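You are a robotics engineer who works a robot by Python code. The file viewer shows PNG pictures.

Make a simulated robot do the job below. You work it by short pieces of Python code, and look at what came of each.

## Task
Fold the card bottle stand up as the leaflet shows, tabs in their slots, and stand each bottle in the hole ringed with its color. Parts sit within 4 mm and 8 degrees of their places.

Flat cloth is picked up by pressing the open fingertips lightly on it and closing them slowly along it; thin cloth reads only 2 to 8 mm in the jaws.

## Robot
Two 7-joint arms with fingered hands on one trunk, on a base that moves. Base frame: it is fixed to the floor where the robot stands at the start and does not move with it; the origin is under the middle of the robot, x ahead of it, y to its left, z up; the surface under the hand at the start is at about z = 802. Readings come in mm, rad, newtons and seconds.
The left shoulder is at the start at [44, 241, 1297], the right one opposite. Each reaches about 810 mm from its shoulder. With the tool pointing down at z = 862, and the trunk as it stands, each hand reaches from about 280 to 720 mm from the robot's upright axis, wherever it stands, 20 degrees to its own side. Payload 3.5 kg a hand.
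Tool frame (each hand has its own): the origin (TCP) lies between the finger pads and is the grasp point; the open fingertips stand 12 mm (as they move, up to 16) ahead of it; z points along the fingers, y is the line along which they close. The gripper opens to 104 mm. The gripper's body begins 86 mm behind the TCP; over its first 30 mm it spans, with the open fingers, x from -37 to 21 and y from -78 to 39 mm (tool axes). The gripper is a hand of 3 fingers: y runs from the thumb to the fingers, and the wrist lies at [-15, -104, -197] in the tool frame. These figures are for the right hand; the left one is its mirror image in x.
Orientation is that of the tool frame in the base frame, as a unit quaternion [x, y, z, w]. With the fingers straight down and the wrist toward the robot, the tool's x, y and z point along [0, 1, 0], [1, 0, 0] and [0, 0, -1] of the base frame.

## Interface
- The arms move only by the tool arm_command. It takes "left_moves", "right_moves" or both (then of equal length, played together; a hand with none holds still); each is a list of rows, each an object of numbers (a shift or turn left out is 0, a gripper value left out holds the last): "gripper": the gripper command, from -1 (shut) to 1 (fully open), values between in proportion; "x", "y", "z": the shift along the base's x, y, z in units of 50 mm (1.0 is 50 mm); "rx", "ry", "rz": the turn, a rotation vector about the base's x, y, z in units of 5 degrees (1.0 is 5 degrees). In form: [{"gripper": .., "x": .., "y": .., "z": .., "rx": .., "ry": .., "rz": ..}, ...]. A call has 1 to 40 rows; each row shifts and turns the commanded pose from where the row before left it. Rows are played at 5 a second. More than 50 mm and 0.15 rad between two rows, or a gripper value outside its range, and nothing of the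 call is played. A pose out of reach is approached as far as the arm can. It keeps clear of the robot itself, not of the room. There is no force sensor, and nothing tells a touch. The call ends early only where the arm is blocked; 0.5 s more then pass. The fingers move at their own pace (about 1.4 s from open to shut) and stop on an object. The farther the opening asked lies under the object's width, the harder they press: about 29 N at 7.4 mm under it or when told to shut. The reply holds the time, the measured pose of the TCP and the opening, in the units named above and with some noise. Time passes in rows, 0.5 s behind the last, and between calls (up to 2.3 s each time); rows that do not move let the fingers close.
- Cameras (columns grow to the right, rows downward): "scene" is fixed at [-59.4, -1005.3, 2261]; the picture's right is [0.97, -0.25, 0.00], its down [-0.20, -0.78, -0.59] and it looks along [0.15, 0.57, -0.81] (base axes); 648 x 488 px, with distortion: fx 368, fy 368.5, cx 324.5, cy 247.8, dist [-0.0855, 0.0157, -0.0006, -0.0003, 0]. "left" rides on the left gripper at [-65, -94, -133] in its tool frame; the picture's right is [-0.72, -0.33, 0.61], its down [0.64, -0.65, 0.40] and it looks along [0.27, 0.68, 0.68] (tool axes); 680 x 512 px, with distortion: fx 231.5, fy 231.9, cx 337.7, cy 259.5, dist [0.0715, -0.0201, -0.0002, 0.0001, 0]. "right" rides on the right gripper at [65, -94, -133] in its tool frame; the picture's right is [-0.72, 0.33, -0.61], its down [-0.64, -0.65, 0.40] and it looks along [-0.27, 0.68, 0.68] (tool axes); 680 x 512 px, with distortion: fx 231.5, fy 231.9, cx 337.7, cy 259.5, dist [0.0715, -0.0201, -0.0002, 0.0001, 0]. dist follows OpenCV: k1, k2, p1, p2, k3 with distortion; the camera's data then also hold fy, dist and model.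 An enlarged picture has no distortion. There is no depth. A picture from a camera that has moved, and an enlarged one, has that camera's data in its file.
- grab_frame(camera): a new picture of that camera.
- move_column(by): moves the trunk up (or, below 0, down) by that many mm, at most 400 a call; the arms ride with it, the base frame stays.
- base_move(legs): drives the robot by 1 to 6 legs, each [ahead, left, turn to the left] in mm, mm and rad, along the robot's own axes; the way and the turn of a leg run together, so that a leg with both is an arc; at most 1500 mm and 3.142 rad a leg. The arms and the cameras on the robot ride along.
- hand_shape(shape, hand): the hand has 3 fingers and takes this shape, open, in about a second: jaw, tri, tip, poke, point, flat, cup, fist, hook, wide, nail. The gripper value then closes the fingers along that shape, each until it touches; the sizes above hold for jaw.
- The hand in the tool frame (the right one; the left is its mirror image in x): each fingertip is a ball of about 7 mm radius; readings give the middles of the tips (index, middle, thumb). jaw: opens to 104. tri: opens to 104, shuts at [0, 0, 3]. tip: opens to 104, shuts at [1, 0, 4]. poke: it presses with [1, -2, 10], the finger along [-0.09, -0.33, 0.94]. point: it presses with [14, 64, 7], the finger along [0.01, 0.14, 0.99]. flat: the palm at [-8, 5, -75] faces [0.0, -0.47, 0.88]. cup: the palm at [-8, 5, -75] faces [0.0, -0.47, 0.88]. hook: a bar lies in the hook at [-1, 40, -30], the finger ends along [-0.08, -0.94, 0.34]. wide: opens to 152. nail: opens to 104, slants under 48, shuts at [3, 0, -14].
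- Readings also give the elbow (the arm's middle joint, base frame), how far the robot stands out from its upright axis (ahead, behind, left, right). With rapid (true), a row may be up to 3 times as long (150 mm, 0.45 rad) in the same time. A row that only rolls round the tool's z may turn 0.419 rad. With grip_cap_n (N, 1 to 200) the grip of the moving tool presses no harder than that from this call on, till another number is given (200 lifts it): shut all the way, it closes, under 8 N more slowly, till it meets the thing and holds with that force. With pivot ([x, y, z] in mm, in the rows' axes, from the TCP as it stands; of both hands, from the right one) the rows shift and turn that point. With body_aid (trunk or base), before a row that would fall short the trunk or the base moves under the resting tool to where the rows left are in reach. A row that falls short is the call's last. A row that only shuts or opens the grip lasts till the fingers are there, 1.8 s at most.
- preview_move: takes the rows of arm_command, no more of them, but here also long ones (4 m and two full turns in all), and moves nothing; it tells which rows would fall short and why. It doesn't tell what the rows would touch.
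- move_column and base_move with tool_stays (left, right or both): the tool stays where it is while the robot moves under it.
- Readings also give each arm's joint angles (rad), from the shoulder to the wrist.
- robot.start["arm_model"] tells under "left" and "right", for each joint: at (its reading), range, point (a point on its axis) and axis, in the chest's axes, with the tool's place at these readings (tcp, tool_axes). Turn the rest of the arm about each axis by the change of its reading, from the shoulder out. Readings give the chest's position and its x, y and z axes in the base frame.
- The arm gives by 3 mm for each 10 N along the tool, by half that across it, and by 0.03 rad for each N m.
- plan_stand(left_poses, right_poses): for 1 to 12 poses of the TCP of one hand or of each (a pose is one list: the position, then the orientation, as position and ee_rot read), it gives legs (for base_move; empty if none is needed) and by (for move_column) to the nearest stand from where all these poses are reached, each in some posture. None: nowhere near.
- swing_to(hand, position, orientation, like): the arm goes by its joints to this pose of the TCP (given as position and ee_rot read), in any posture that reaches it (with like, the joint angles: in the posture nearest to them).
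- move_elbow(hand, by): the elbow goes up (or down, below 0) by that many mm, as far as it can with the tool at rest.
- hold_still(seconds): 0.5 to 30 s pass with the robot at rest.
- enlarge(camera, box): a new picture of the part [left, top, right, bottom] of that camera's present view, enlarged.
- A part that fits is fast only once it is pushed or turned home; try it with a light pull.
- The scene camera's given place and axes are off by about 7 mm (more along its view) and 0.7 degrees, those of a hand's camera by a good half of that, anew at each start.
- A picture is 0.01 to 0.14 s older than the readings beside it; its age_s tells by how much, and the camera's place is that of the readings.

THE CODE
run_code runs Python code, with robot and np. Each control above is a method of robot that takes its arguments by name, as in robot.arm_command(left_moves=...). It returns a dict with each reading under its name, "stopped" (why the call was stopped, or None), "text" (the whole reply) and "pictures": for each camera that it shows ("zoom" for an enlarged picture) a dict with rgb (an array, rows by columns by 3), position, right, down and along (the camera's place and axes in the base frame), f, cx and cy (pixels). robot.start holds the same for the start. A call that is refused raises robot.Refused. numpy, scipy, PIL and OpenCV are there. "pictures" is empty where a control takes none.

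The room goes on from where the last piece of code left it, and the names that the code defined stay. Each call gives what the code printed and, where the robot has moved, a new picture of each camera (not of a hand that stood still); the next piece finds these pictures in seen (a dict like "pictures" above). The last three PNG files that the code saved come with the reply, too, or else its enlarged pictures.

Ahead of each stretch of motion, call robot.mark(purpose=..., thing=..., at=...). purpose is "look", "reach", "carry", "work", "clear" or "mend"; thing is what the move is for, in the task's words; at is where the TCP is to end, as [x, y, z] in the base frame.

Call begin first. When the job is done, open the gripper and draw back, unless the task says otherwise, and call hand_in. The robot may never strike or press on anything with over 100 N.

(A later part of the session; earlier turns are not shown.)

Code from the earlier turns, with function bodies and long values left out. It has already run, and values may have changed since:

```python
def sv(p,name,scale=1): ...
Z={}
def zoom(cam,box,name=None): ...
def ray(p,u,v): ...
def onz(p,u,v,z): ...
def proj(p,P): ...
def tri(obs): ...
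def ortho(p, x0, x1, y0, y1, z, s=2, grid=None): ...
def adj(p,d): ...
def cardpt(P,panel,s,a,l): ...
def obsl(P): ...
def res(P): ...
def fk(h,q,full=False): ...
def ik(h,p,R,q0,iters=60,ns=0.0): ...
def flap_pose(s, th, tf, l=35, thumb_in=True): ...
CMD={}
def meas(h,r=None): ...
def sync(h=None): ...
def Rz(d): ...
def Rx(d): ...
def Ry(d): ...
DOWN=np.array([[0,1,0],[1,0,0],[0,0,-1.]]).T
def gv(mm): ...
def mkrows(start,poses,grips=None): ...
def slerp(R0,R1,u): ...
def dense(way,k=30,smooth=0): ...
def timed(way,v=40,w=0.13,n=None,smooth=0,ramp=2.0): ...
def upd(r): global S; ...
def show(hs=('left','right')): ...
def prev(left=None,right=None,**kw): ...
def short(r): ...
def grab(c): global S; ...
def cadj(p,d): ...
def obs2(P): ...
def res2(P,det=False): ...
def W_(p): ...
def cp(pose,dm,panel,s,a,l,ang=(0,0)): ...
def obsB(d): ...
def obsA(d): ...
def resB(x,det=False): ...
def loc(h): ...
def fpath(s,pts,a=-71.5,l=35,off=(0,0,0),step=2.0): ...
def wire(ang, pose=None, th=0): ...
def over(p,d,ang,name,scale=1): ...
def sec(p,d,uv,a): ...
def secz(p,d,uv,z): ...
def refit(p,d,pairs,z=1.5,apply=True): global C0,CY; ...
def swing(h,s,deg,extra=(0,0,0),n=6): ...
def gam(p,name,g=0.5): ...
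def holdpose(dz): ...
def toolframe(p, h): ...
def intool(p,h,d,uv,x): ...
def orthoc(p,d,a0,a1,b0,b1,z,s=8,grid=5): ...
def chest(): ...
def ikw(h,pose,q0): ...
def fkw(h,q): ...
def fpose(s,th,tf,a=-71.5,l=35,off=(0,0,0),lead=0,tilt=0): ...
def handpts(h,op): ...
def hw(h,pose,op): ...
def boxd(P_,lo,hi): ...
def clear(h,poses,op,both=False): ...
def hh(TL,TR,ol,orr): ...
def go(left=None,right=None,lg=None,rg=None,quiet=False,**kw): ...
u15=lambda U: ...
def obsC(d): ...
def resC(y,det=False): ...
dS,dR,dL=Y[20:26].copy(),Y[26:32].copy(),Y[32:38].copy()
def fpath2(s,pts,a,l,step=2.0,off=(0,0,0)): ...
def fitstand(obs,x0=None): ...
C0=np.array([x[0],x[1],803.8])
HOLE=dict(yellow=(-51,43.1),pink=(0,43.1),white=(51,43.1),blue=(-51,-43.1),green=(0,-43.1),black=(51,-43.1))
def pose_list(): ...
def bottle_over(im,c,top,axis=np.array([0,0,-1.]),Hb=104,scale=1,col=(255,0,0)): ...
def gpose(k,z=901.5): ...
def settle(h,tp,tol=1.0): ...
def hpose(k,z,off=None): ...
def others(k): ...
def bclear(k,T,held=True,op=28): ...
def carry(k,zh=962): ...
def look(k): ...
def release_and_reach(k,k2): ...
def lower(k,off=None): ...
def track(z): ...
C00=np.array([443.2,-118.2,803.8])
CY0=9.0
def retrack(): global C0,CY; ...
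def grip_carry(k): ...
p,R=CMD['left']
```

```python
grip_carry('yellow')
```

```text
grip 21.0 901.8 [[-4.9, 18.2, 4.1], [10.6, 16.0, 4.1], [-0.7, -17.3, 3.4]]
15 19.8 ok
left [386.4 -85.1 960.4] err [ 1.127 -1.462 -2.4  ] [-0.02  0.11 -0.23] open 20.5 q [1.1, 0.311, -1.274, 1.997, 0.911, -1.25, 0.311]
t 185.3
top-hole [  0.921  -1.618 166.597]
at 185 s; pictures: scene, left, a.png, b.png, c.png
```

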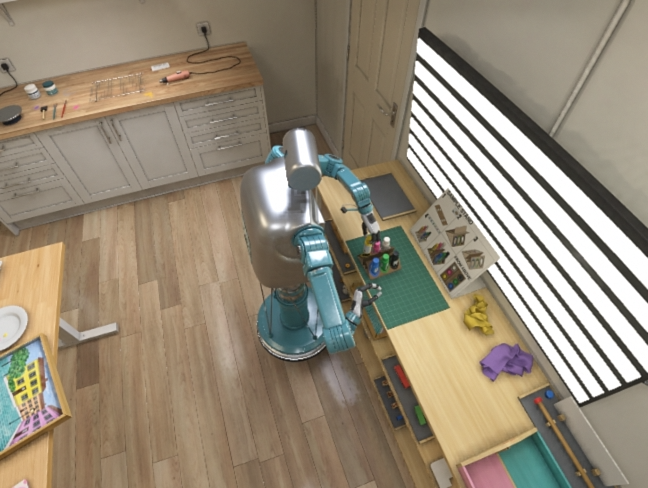

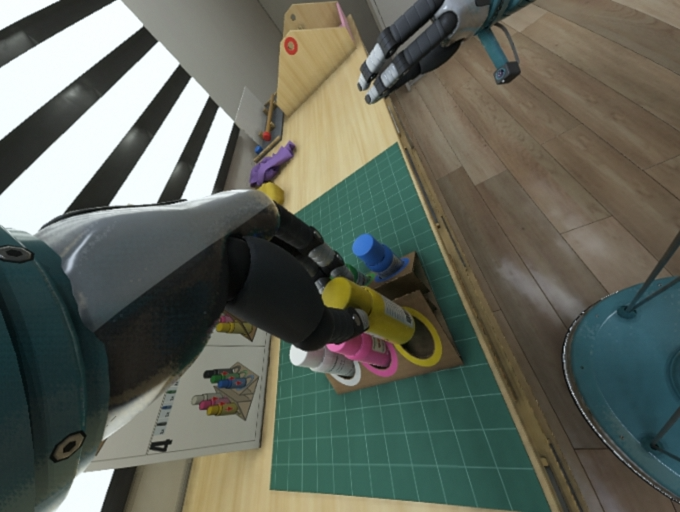

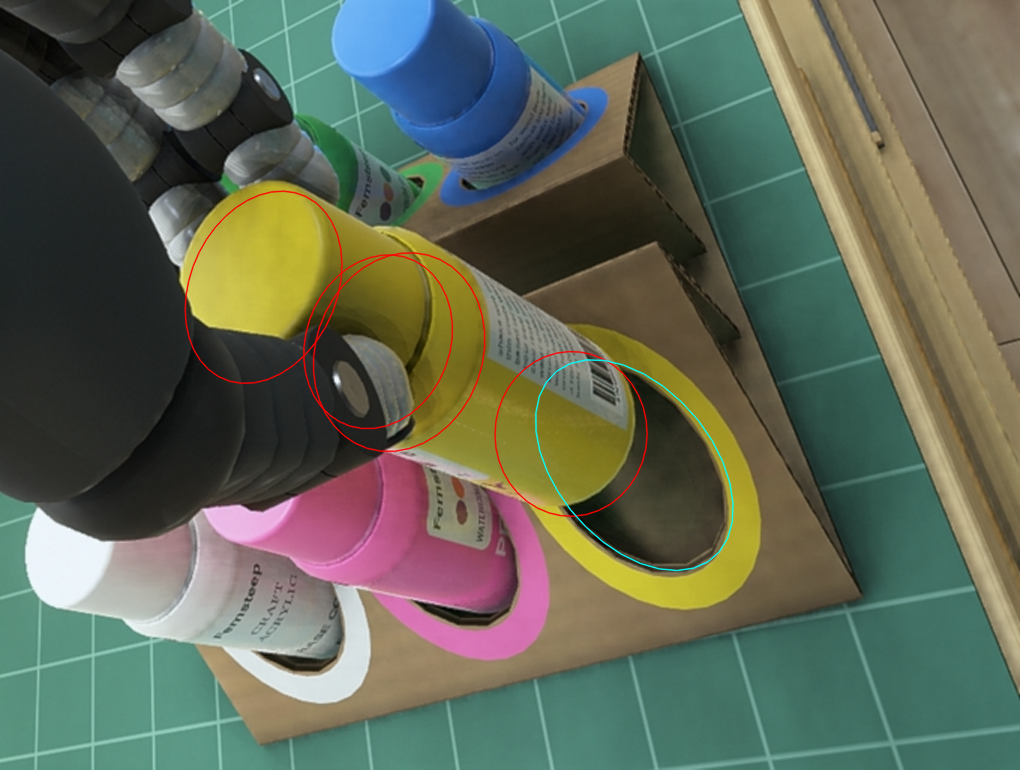

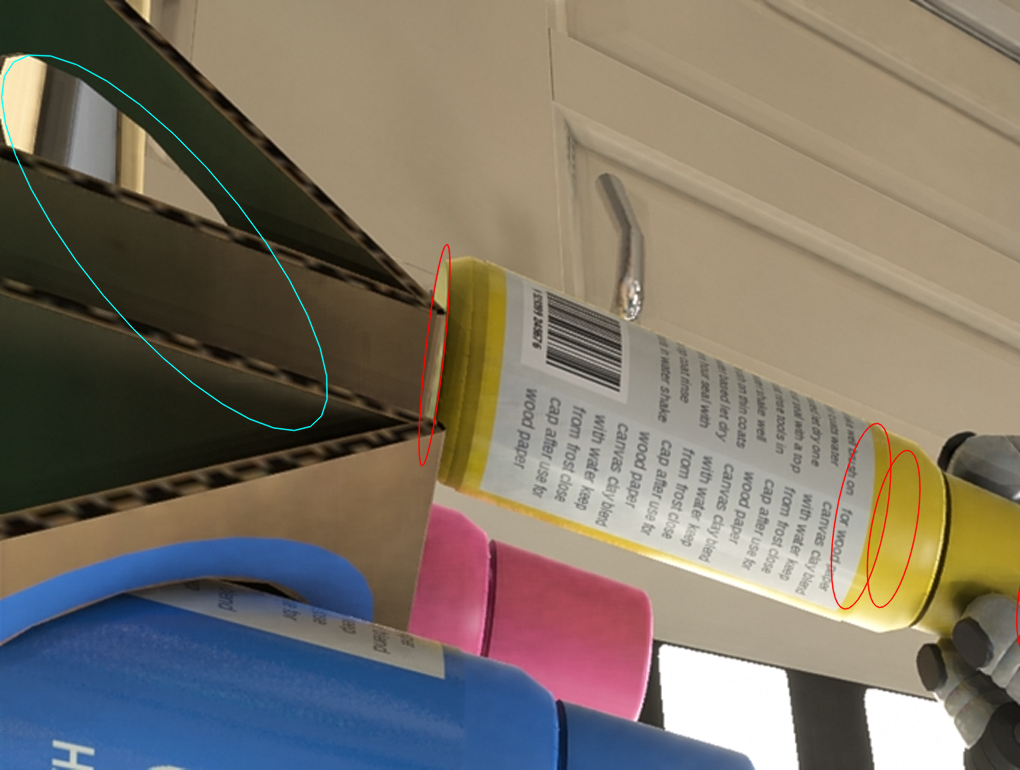

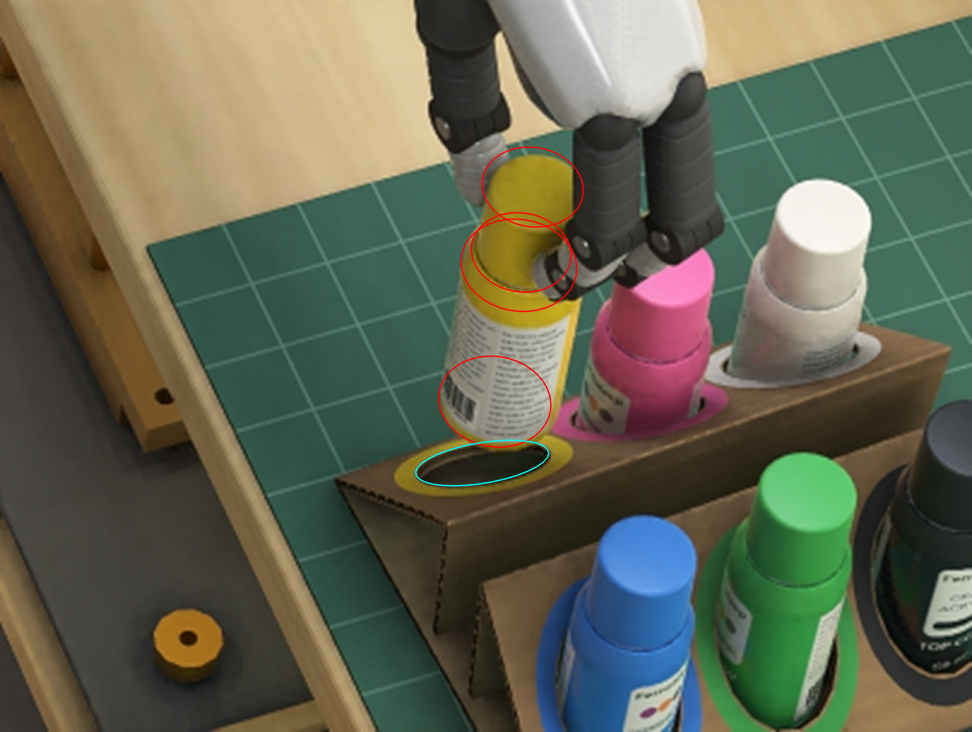

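```python
e=lower('yellow',np.array([1.6,-0.5,0])); look('yellow')
```

```text
off [-0.26  -0.096 -0.8  ]
left [385.8 -84.  897.3] err [ 2.975 -2.14  -0.3  ] [-0.14  0.09 -0.1 ] open 20.5 q [0.986, 0.332, -1.344, 1.922, 0.803, -1.122, 0.253]
t 188.5
at end [ 0.74  -0.596 -1.4  ] [[-6.3, 16.8, 4.1], [10.6, 16.0, 4.1], [-0.7, -17.3, 3.4]]
top-hole [  0.488  -0.418 103.495]
at 189 s; pictures: scene, left, a.png, b.png, c.png
```

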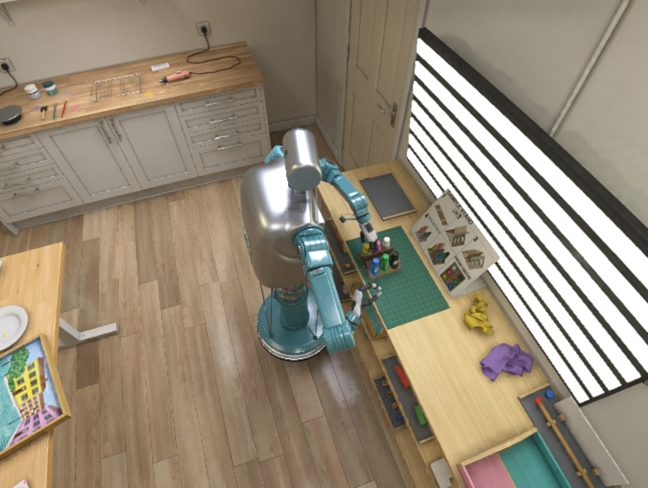

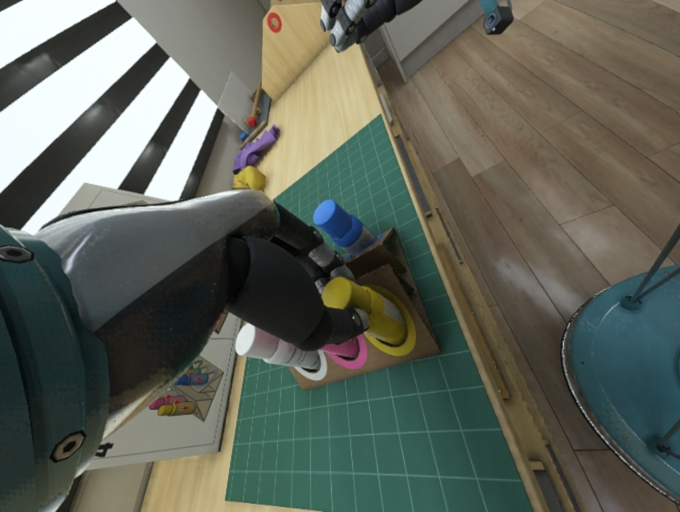

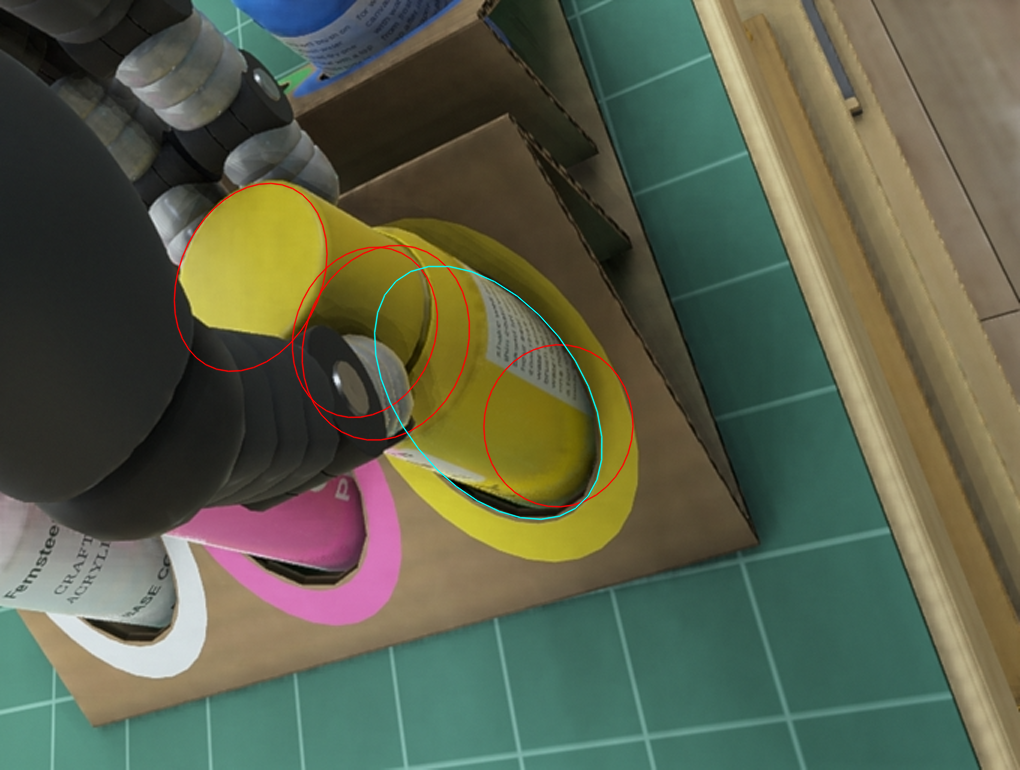

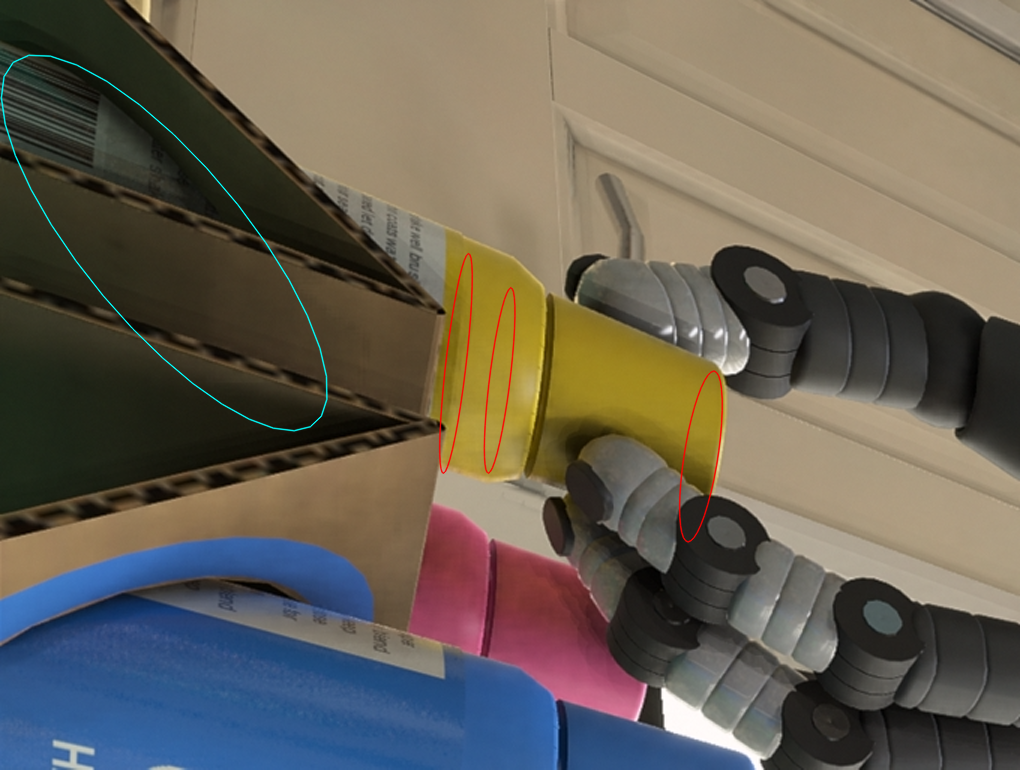

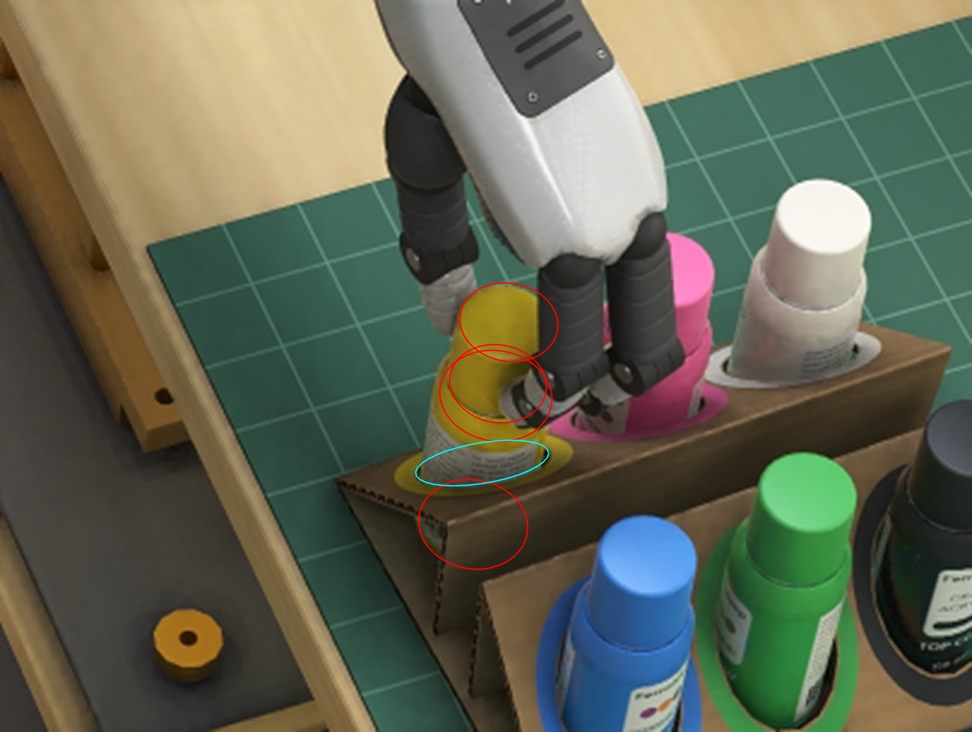

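```python
release_and_reach('yellow',None)
p,R=CMD['left']; endL=(np.array([420,45,1020.]),Rz(-55)@DOWN)
T=timed([(p,R),(p+[0,0,55],R),endL],v=36,smooth=10,ramp=3); print(bclear('none',T[2:],False,50),short(prev(left=T)))
robot.mark(purpose='clear',thing='bottle stand',at=[float(x) for x in endL[0]])
pR,RR=CMD['right']
r=go(left=T,right=timed([(pR,RR),(pR+[-25,-25,15],RR)],n=len(T)),lg=[None]*4+[1.0],rg=[1.0])
p1=cadj(grab('left'),dL); u,v=proj(p1,C0+[0,0,60]); print(u,v)
Z['fL']=zoom('left',[int(u-105),int(v-85),int(u+105),int(v+85)],'a.png'); Z['fS']=zoom('scene',[350,226,420,286],'b.png')
p2=cadj(grab('right'),dR); u,v=proj(p2,C0+[0,0,50]); Z['fR']=zoom('right',[int(max(0,u-130)),int(max(0,v-130)),int(u+130),int(v+130)],'c.png'); retrack()
```

```text
28.7 ok
left [ 422.8   44.3 1021.6] err [ 2.8 -0.7  1.6] [-0.03  0.11 -0.2 ] open 97.3 q [1.164, 0.679, -1.073, 2.159, 1.134, -1.293, 0.302]
right [ 319.9 -368.7  966.7] err [-0.5 -1.3 -0.4] [ 0.01 -0.06  0.15] open 98.8 q [-0.113, 1.443, -1.216, 1.862, 0.885, 1.597, -1.206]
t 192.5
409.05674575750544 224.73277978306328
5 stand shift [0.008 1.395] -0.6369532665047309 res 2.49
at 194 s; pictures: scene, right, left, a.png, b.png, c.png
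```

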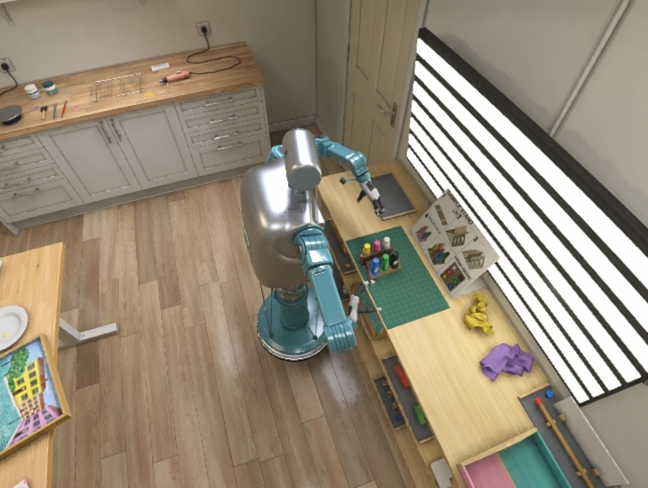

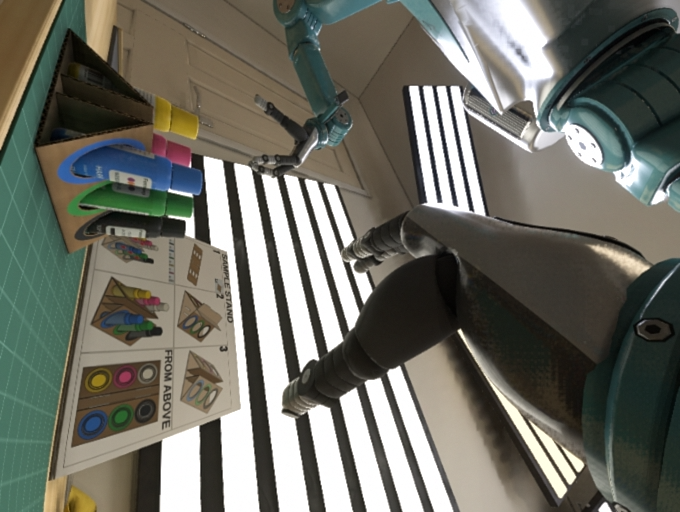

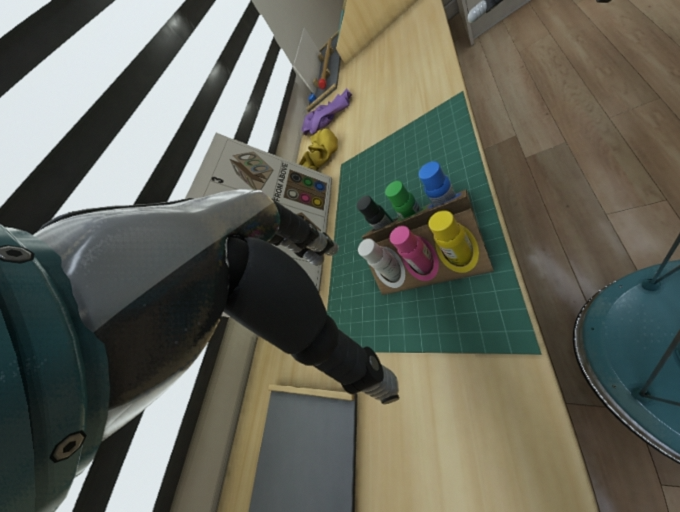

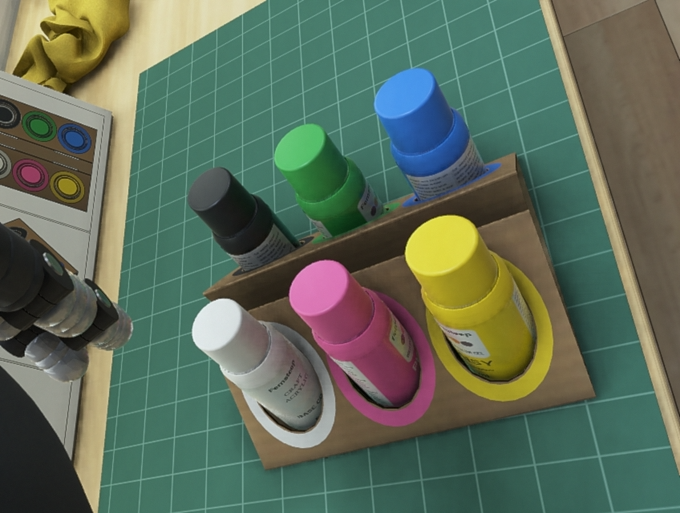

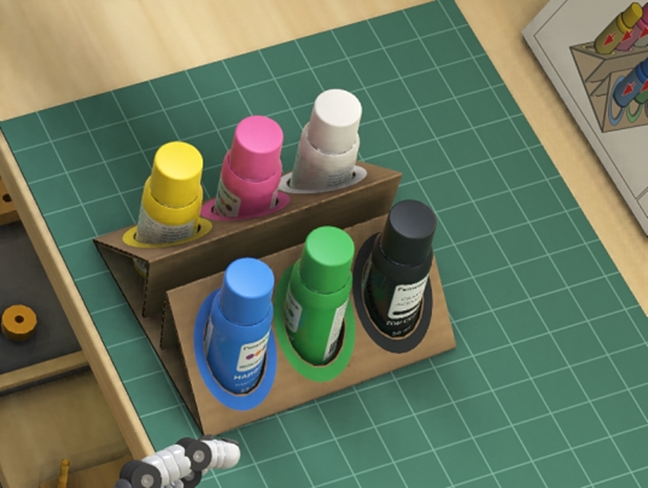

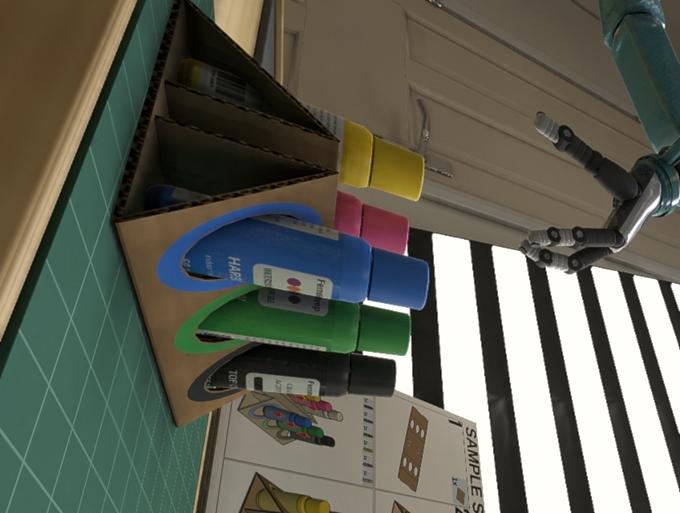

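```python
C0=C00+[-0.02,0.9,0]; CY=CY0-0.42
cL=dict(black=(210,189),green=(300,148),blue=(405,96),white=(217,324),pink=(319,288),yellow=(442,245))
cS=dict(yellow=(178,159),pink=(259,133),white=(338,106),blue=(250,277),green=(329,245),black=(412,219))
for k in cL:
    Xp,e=tri([(cadj(Z['fL'],dL),*cL[k]),(cadj(Z['fS'],dS),*cS[k])]); q=Rz(-CY)@(Xp-C0); print(k,(q-[*HOLE[k],0]).round(1),e)
A={1:(135,135),-1:(135,135)}
over(Z['fS'],dS,A,'a.png',1.5)
z=zoom('right',[20,20,180,180]); z['rgb']=(255*(z['rgb']/255)**0.55).astype(np.uint8); over(z,dR,A,'b.png',1.5)
sv(zoom('scene',[300,140,620,488]),'c.png')
```

```text
black [  1.3   0.9 102.4] [np.float64(0.1), np.float64(0.1)]
green [  0.7   2.8 102.4] [np.float64(0.2), np.float64(0.2)]
blue [  1.    0.8 101.2] [np.float64(0.2), np.float64(0.2)]
white [  0.    0.5 103.6] [np.float64(0.1), np.float64(0.1)]
pink [  0.2   0.7 103. ] [np.float64(0.1), np.float64(0.1)]
yellow [ -0.1   1.5 103. ] [np.float64(0.2), np.float64(0.2)]
at 196 s; pictures: a.png, b.png, c.png
```

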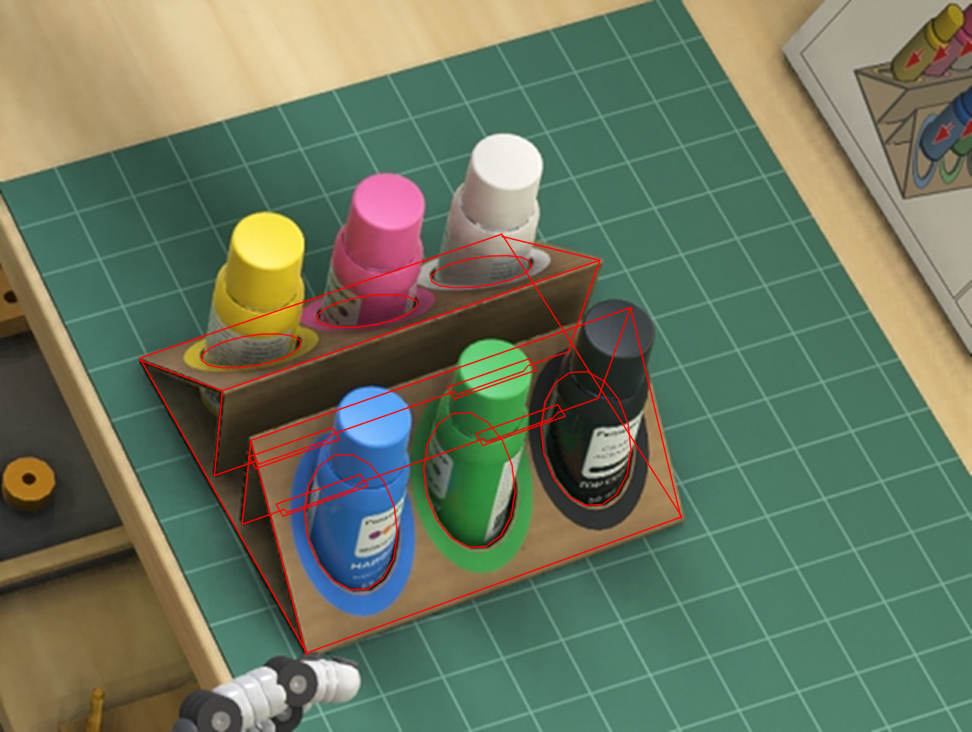

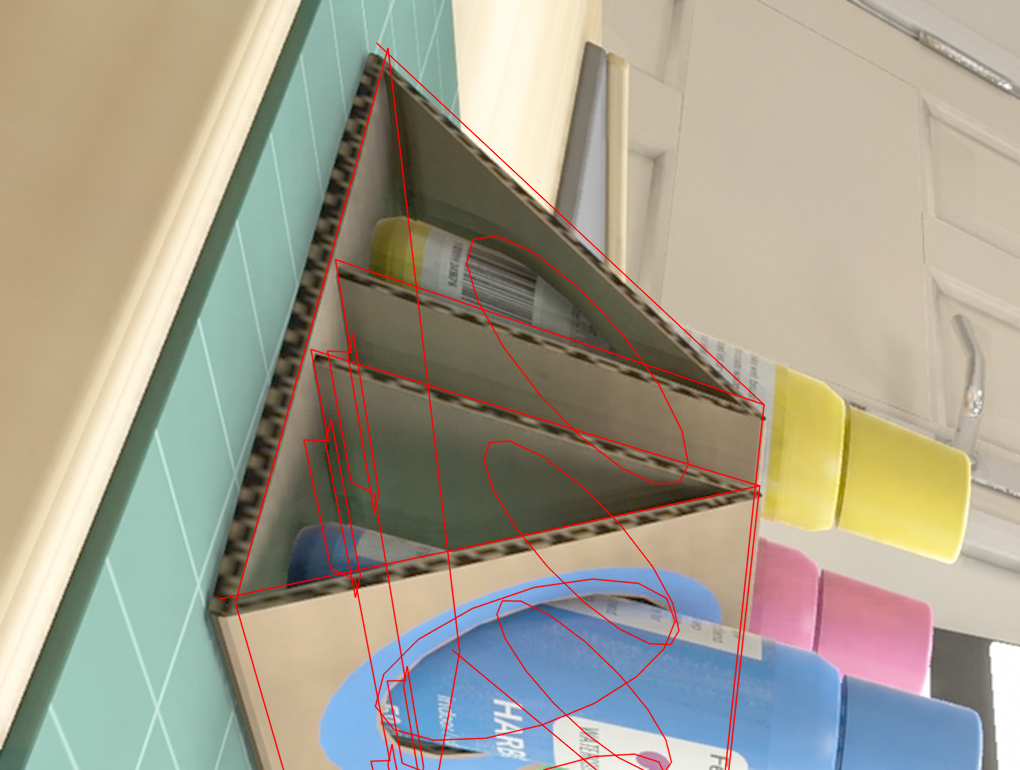

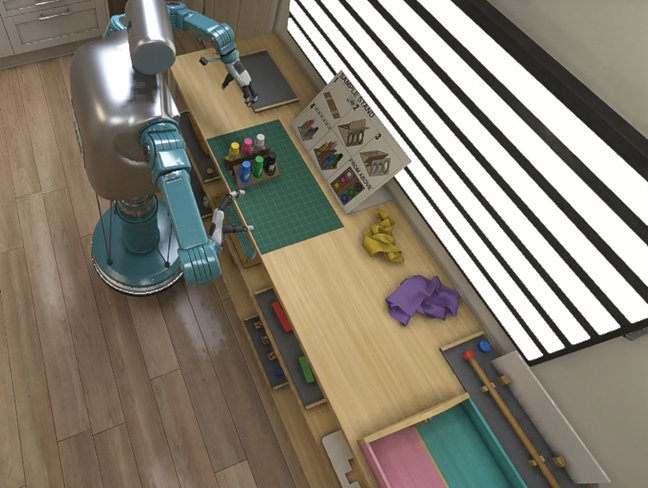

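Request:
hand_in()

```text
Handed in.
```

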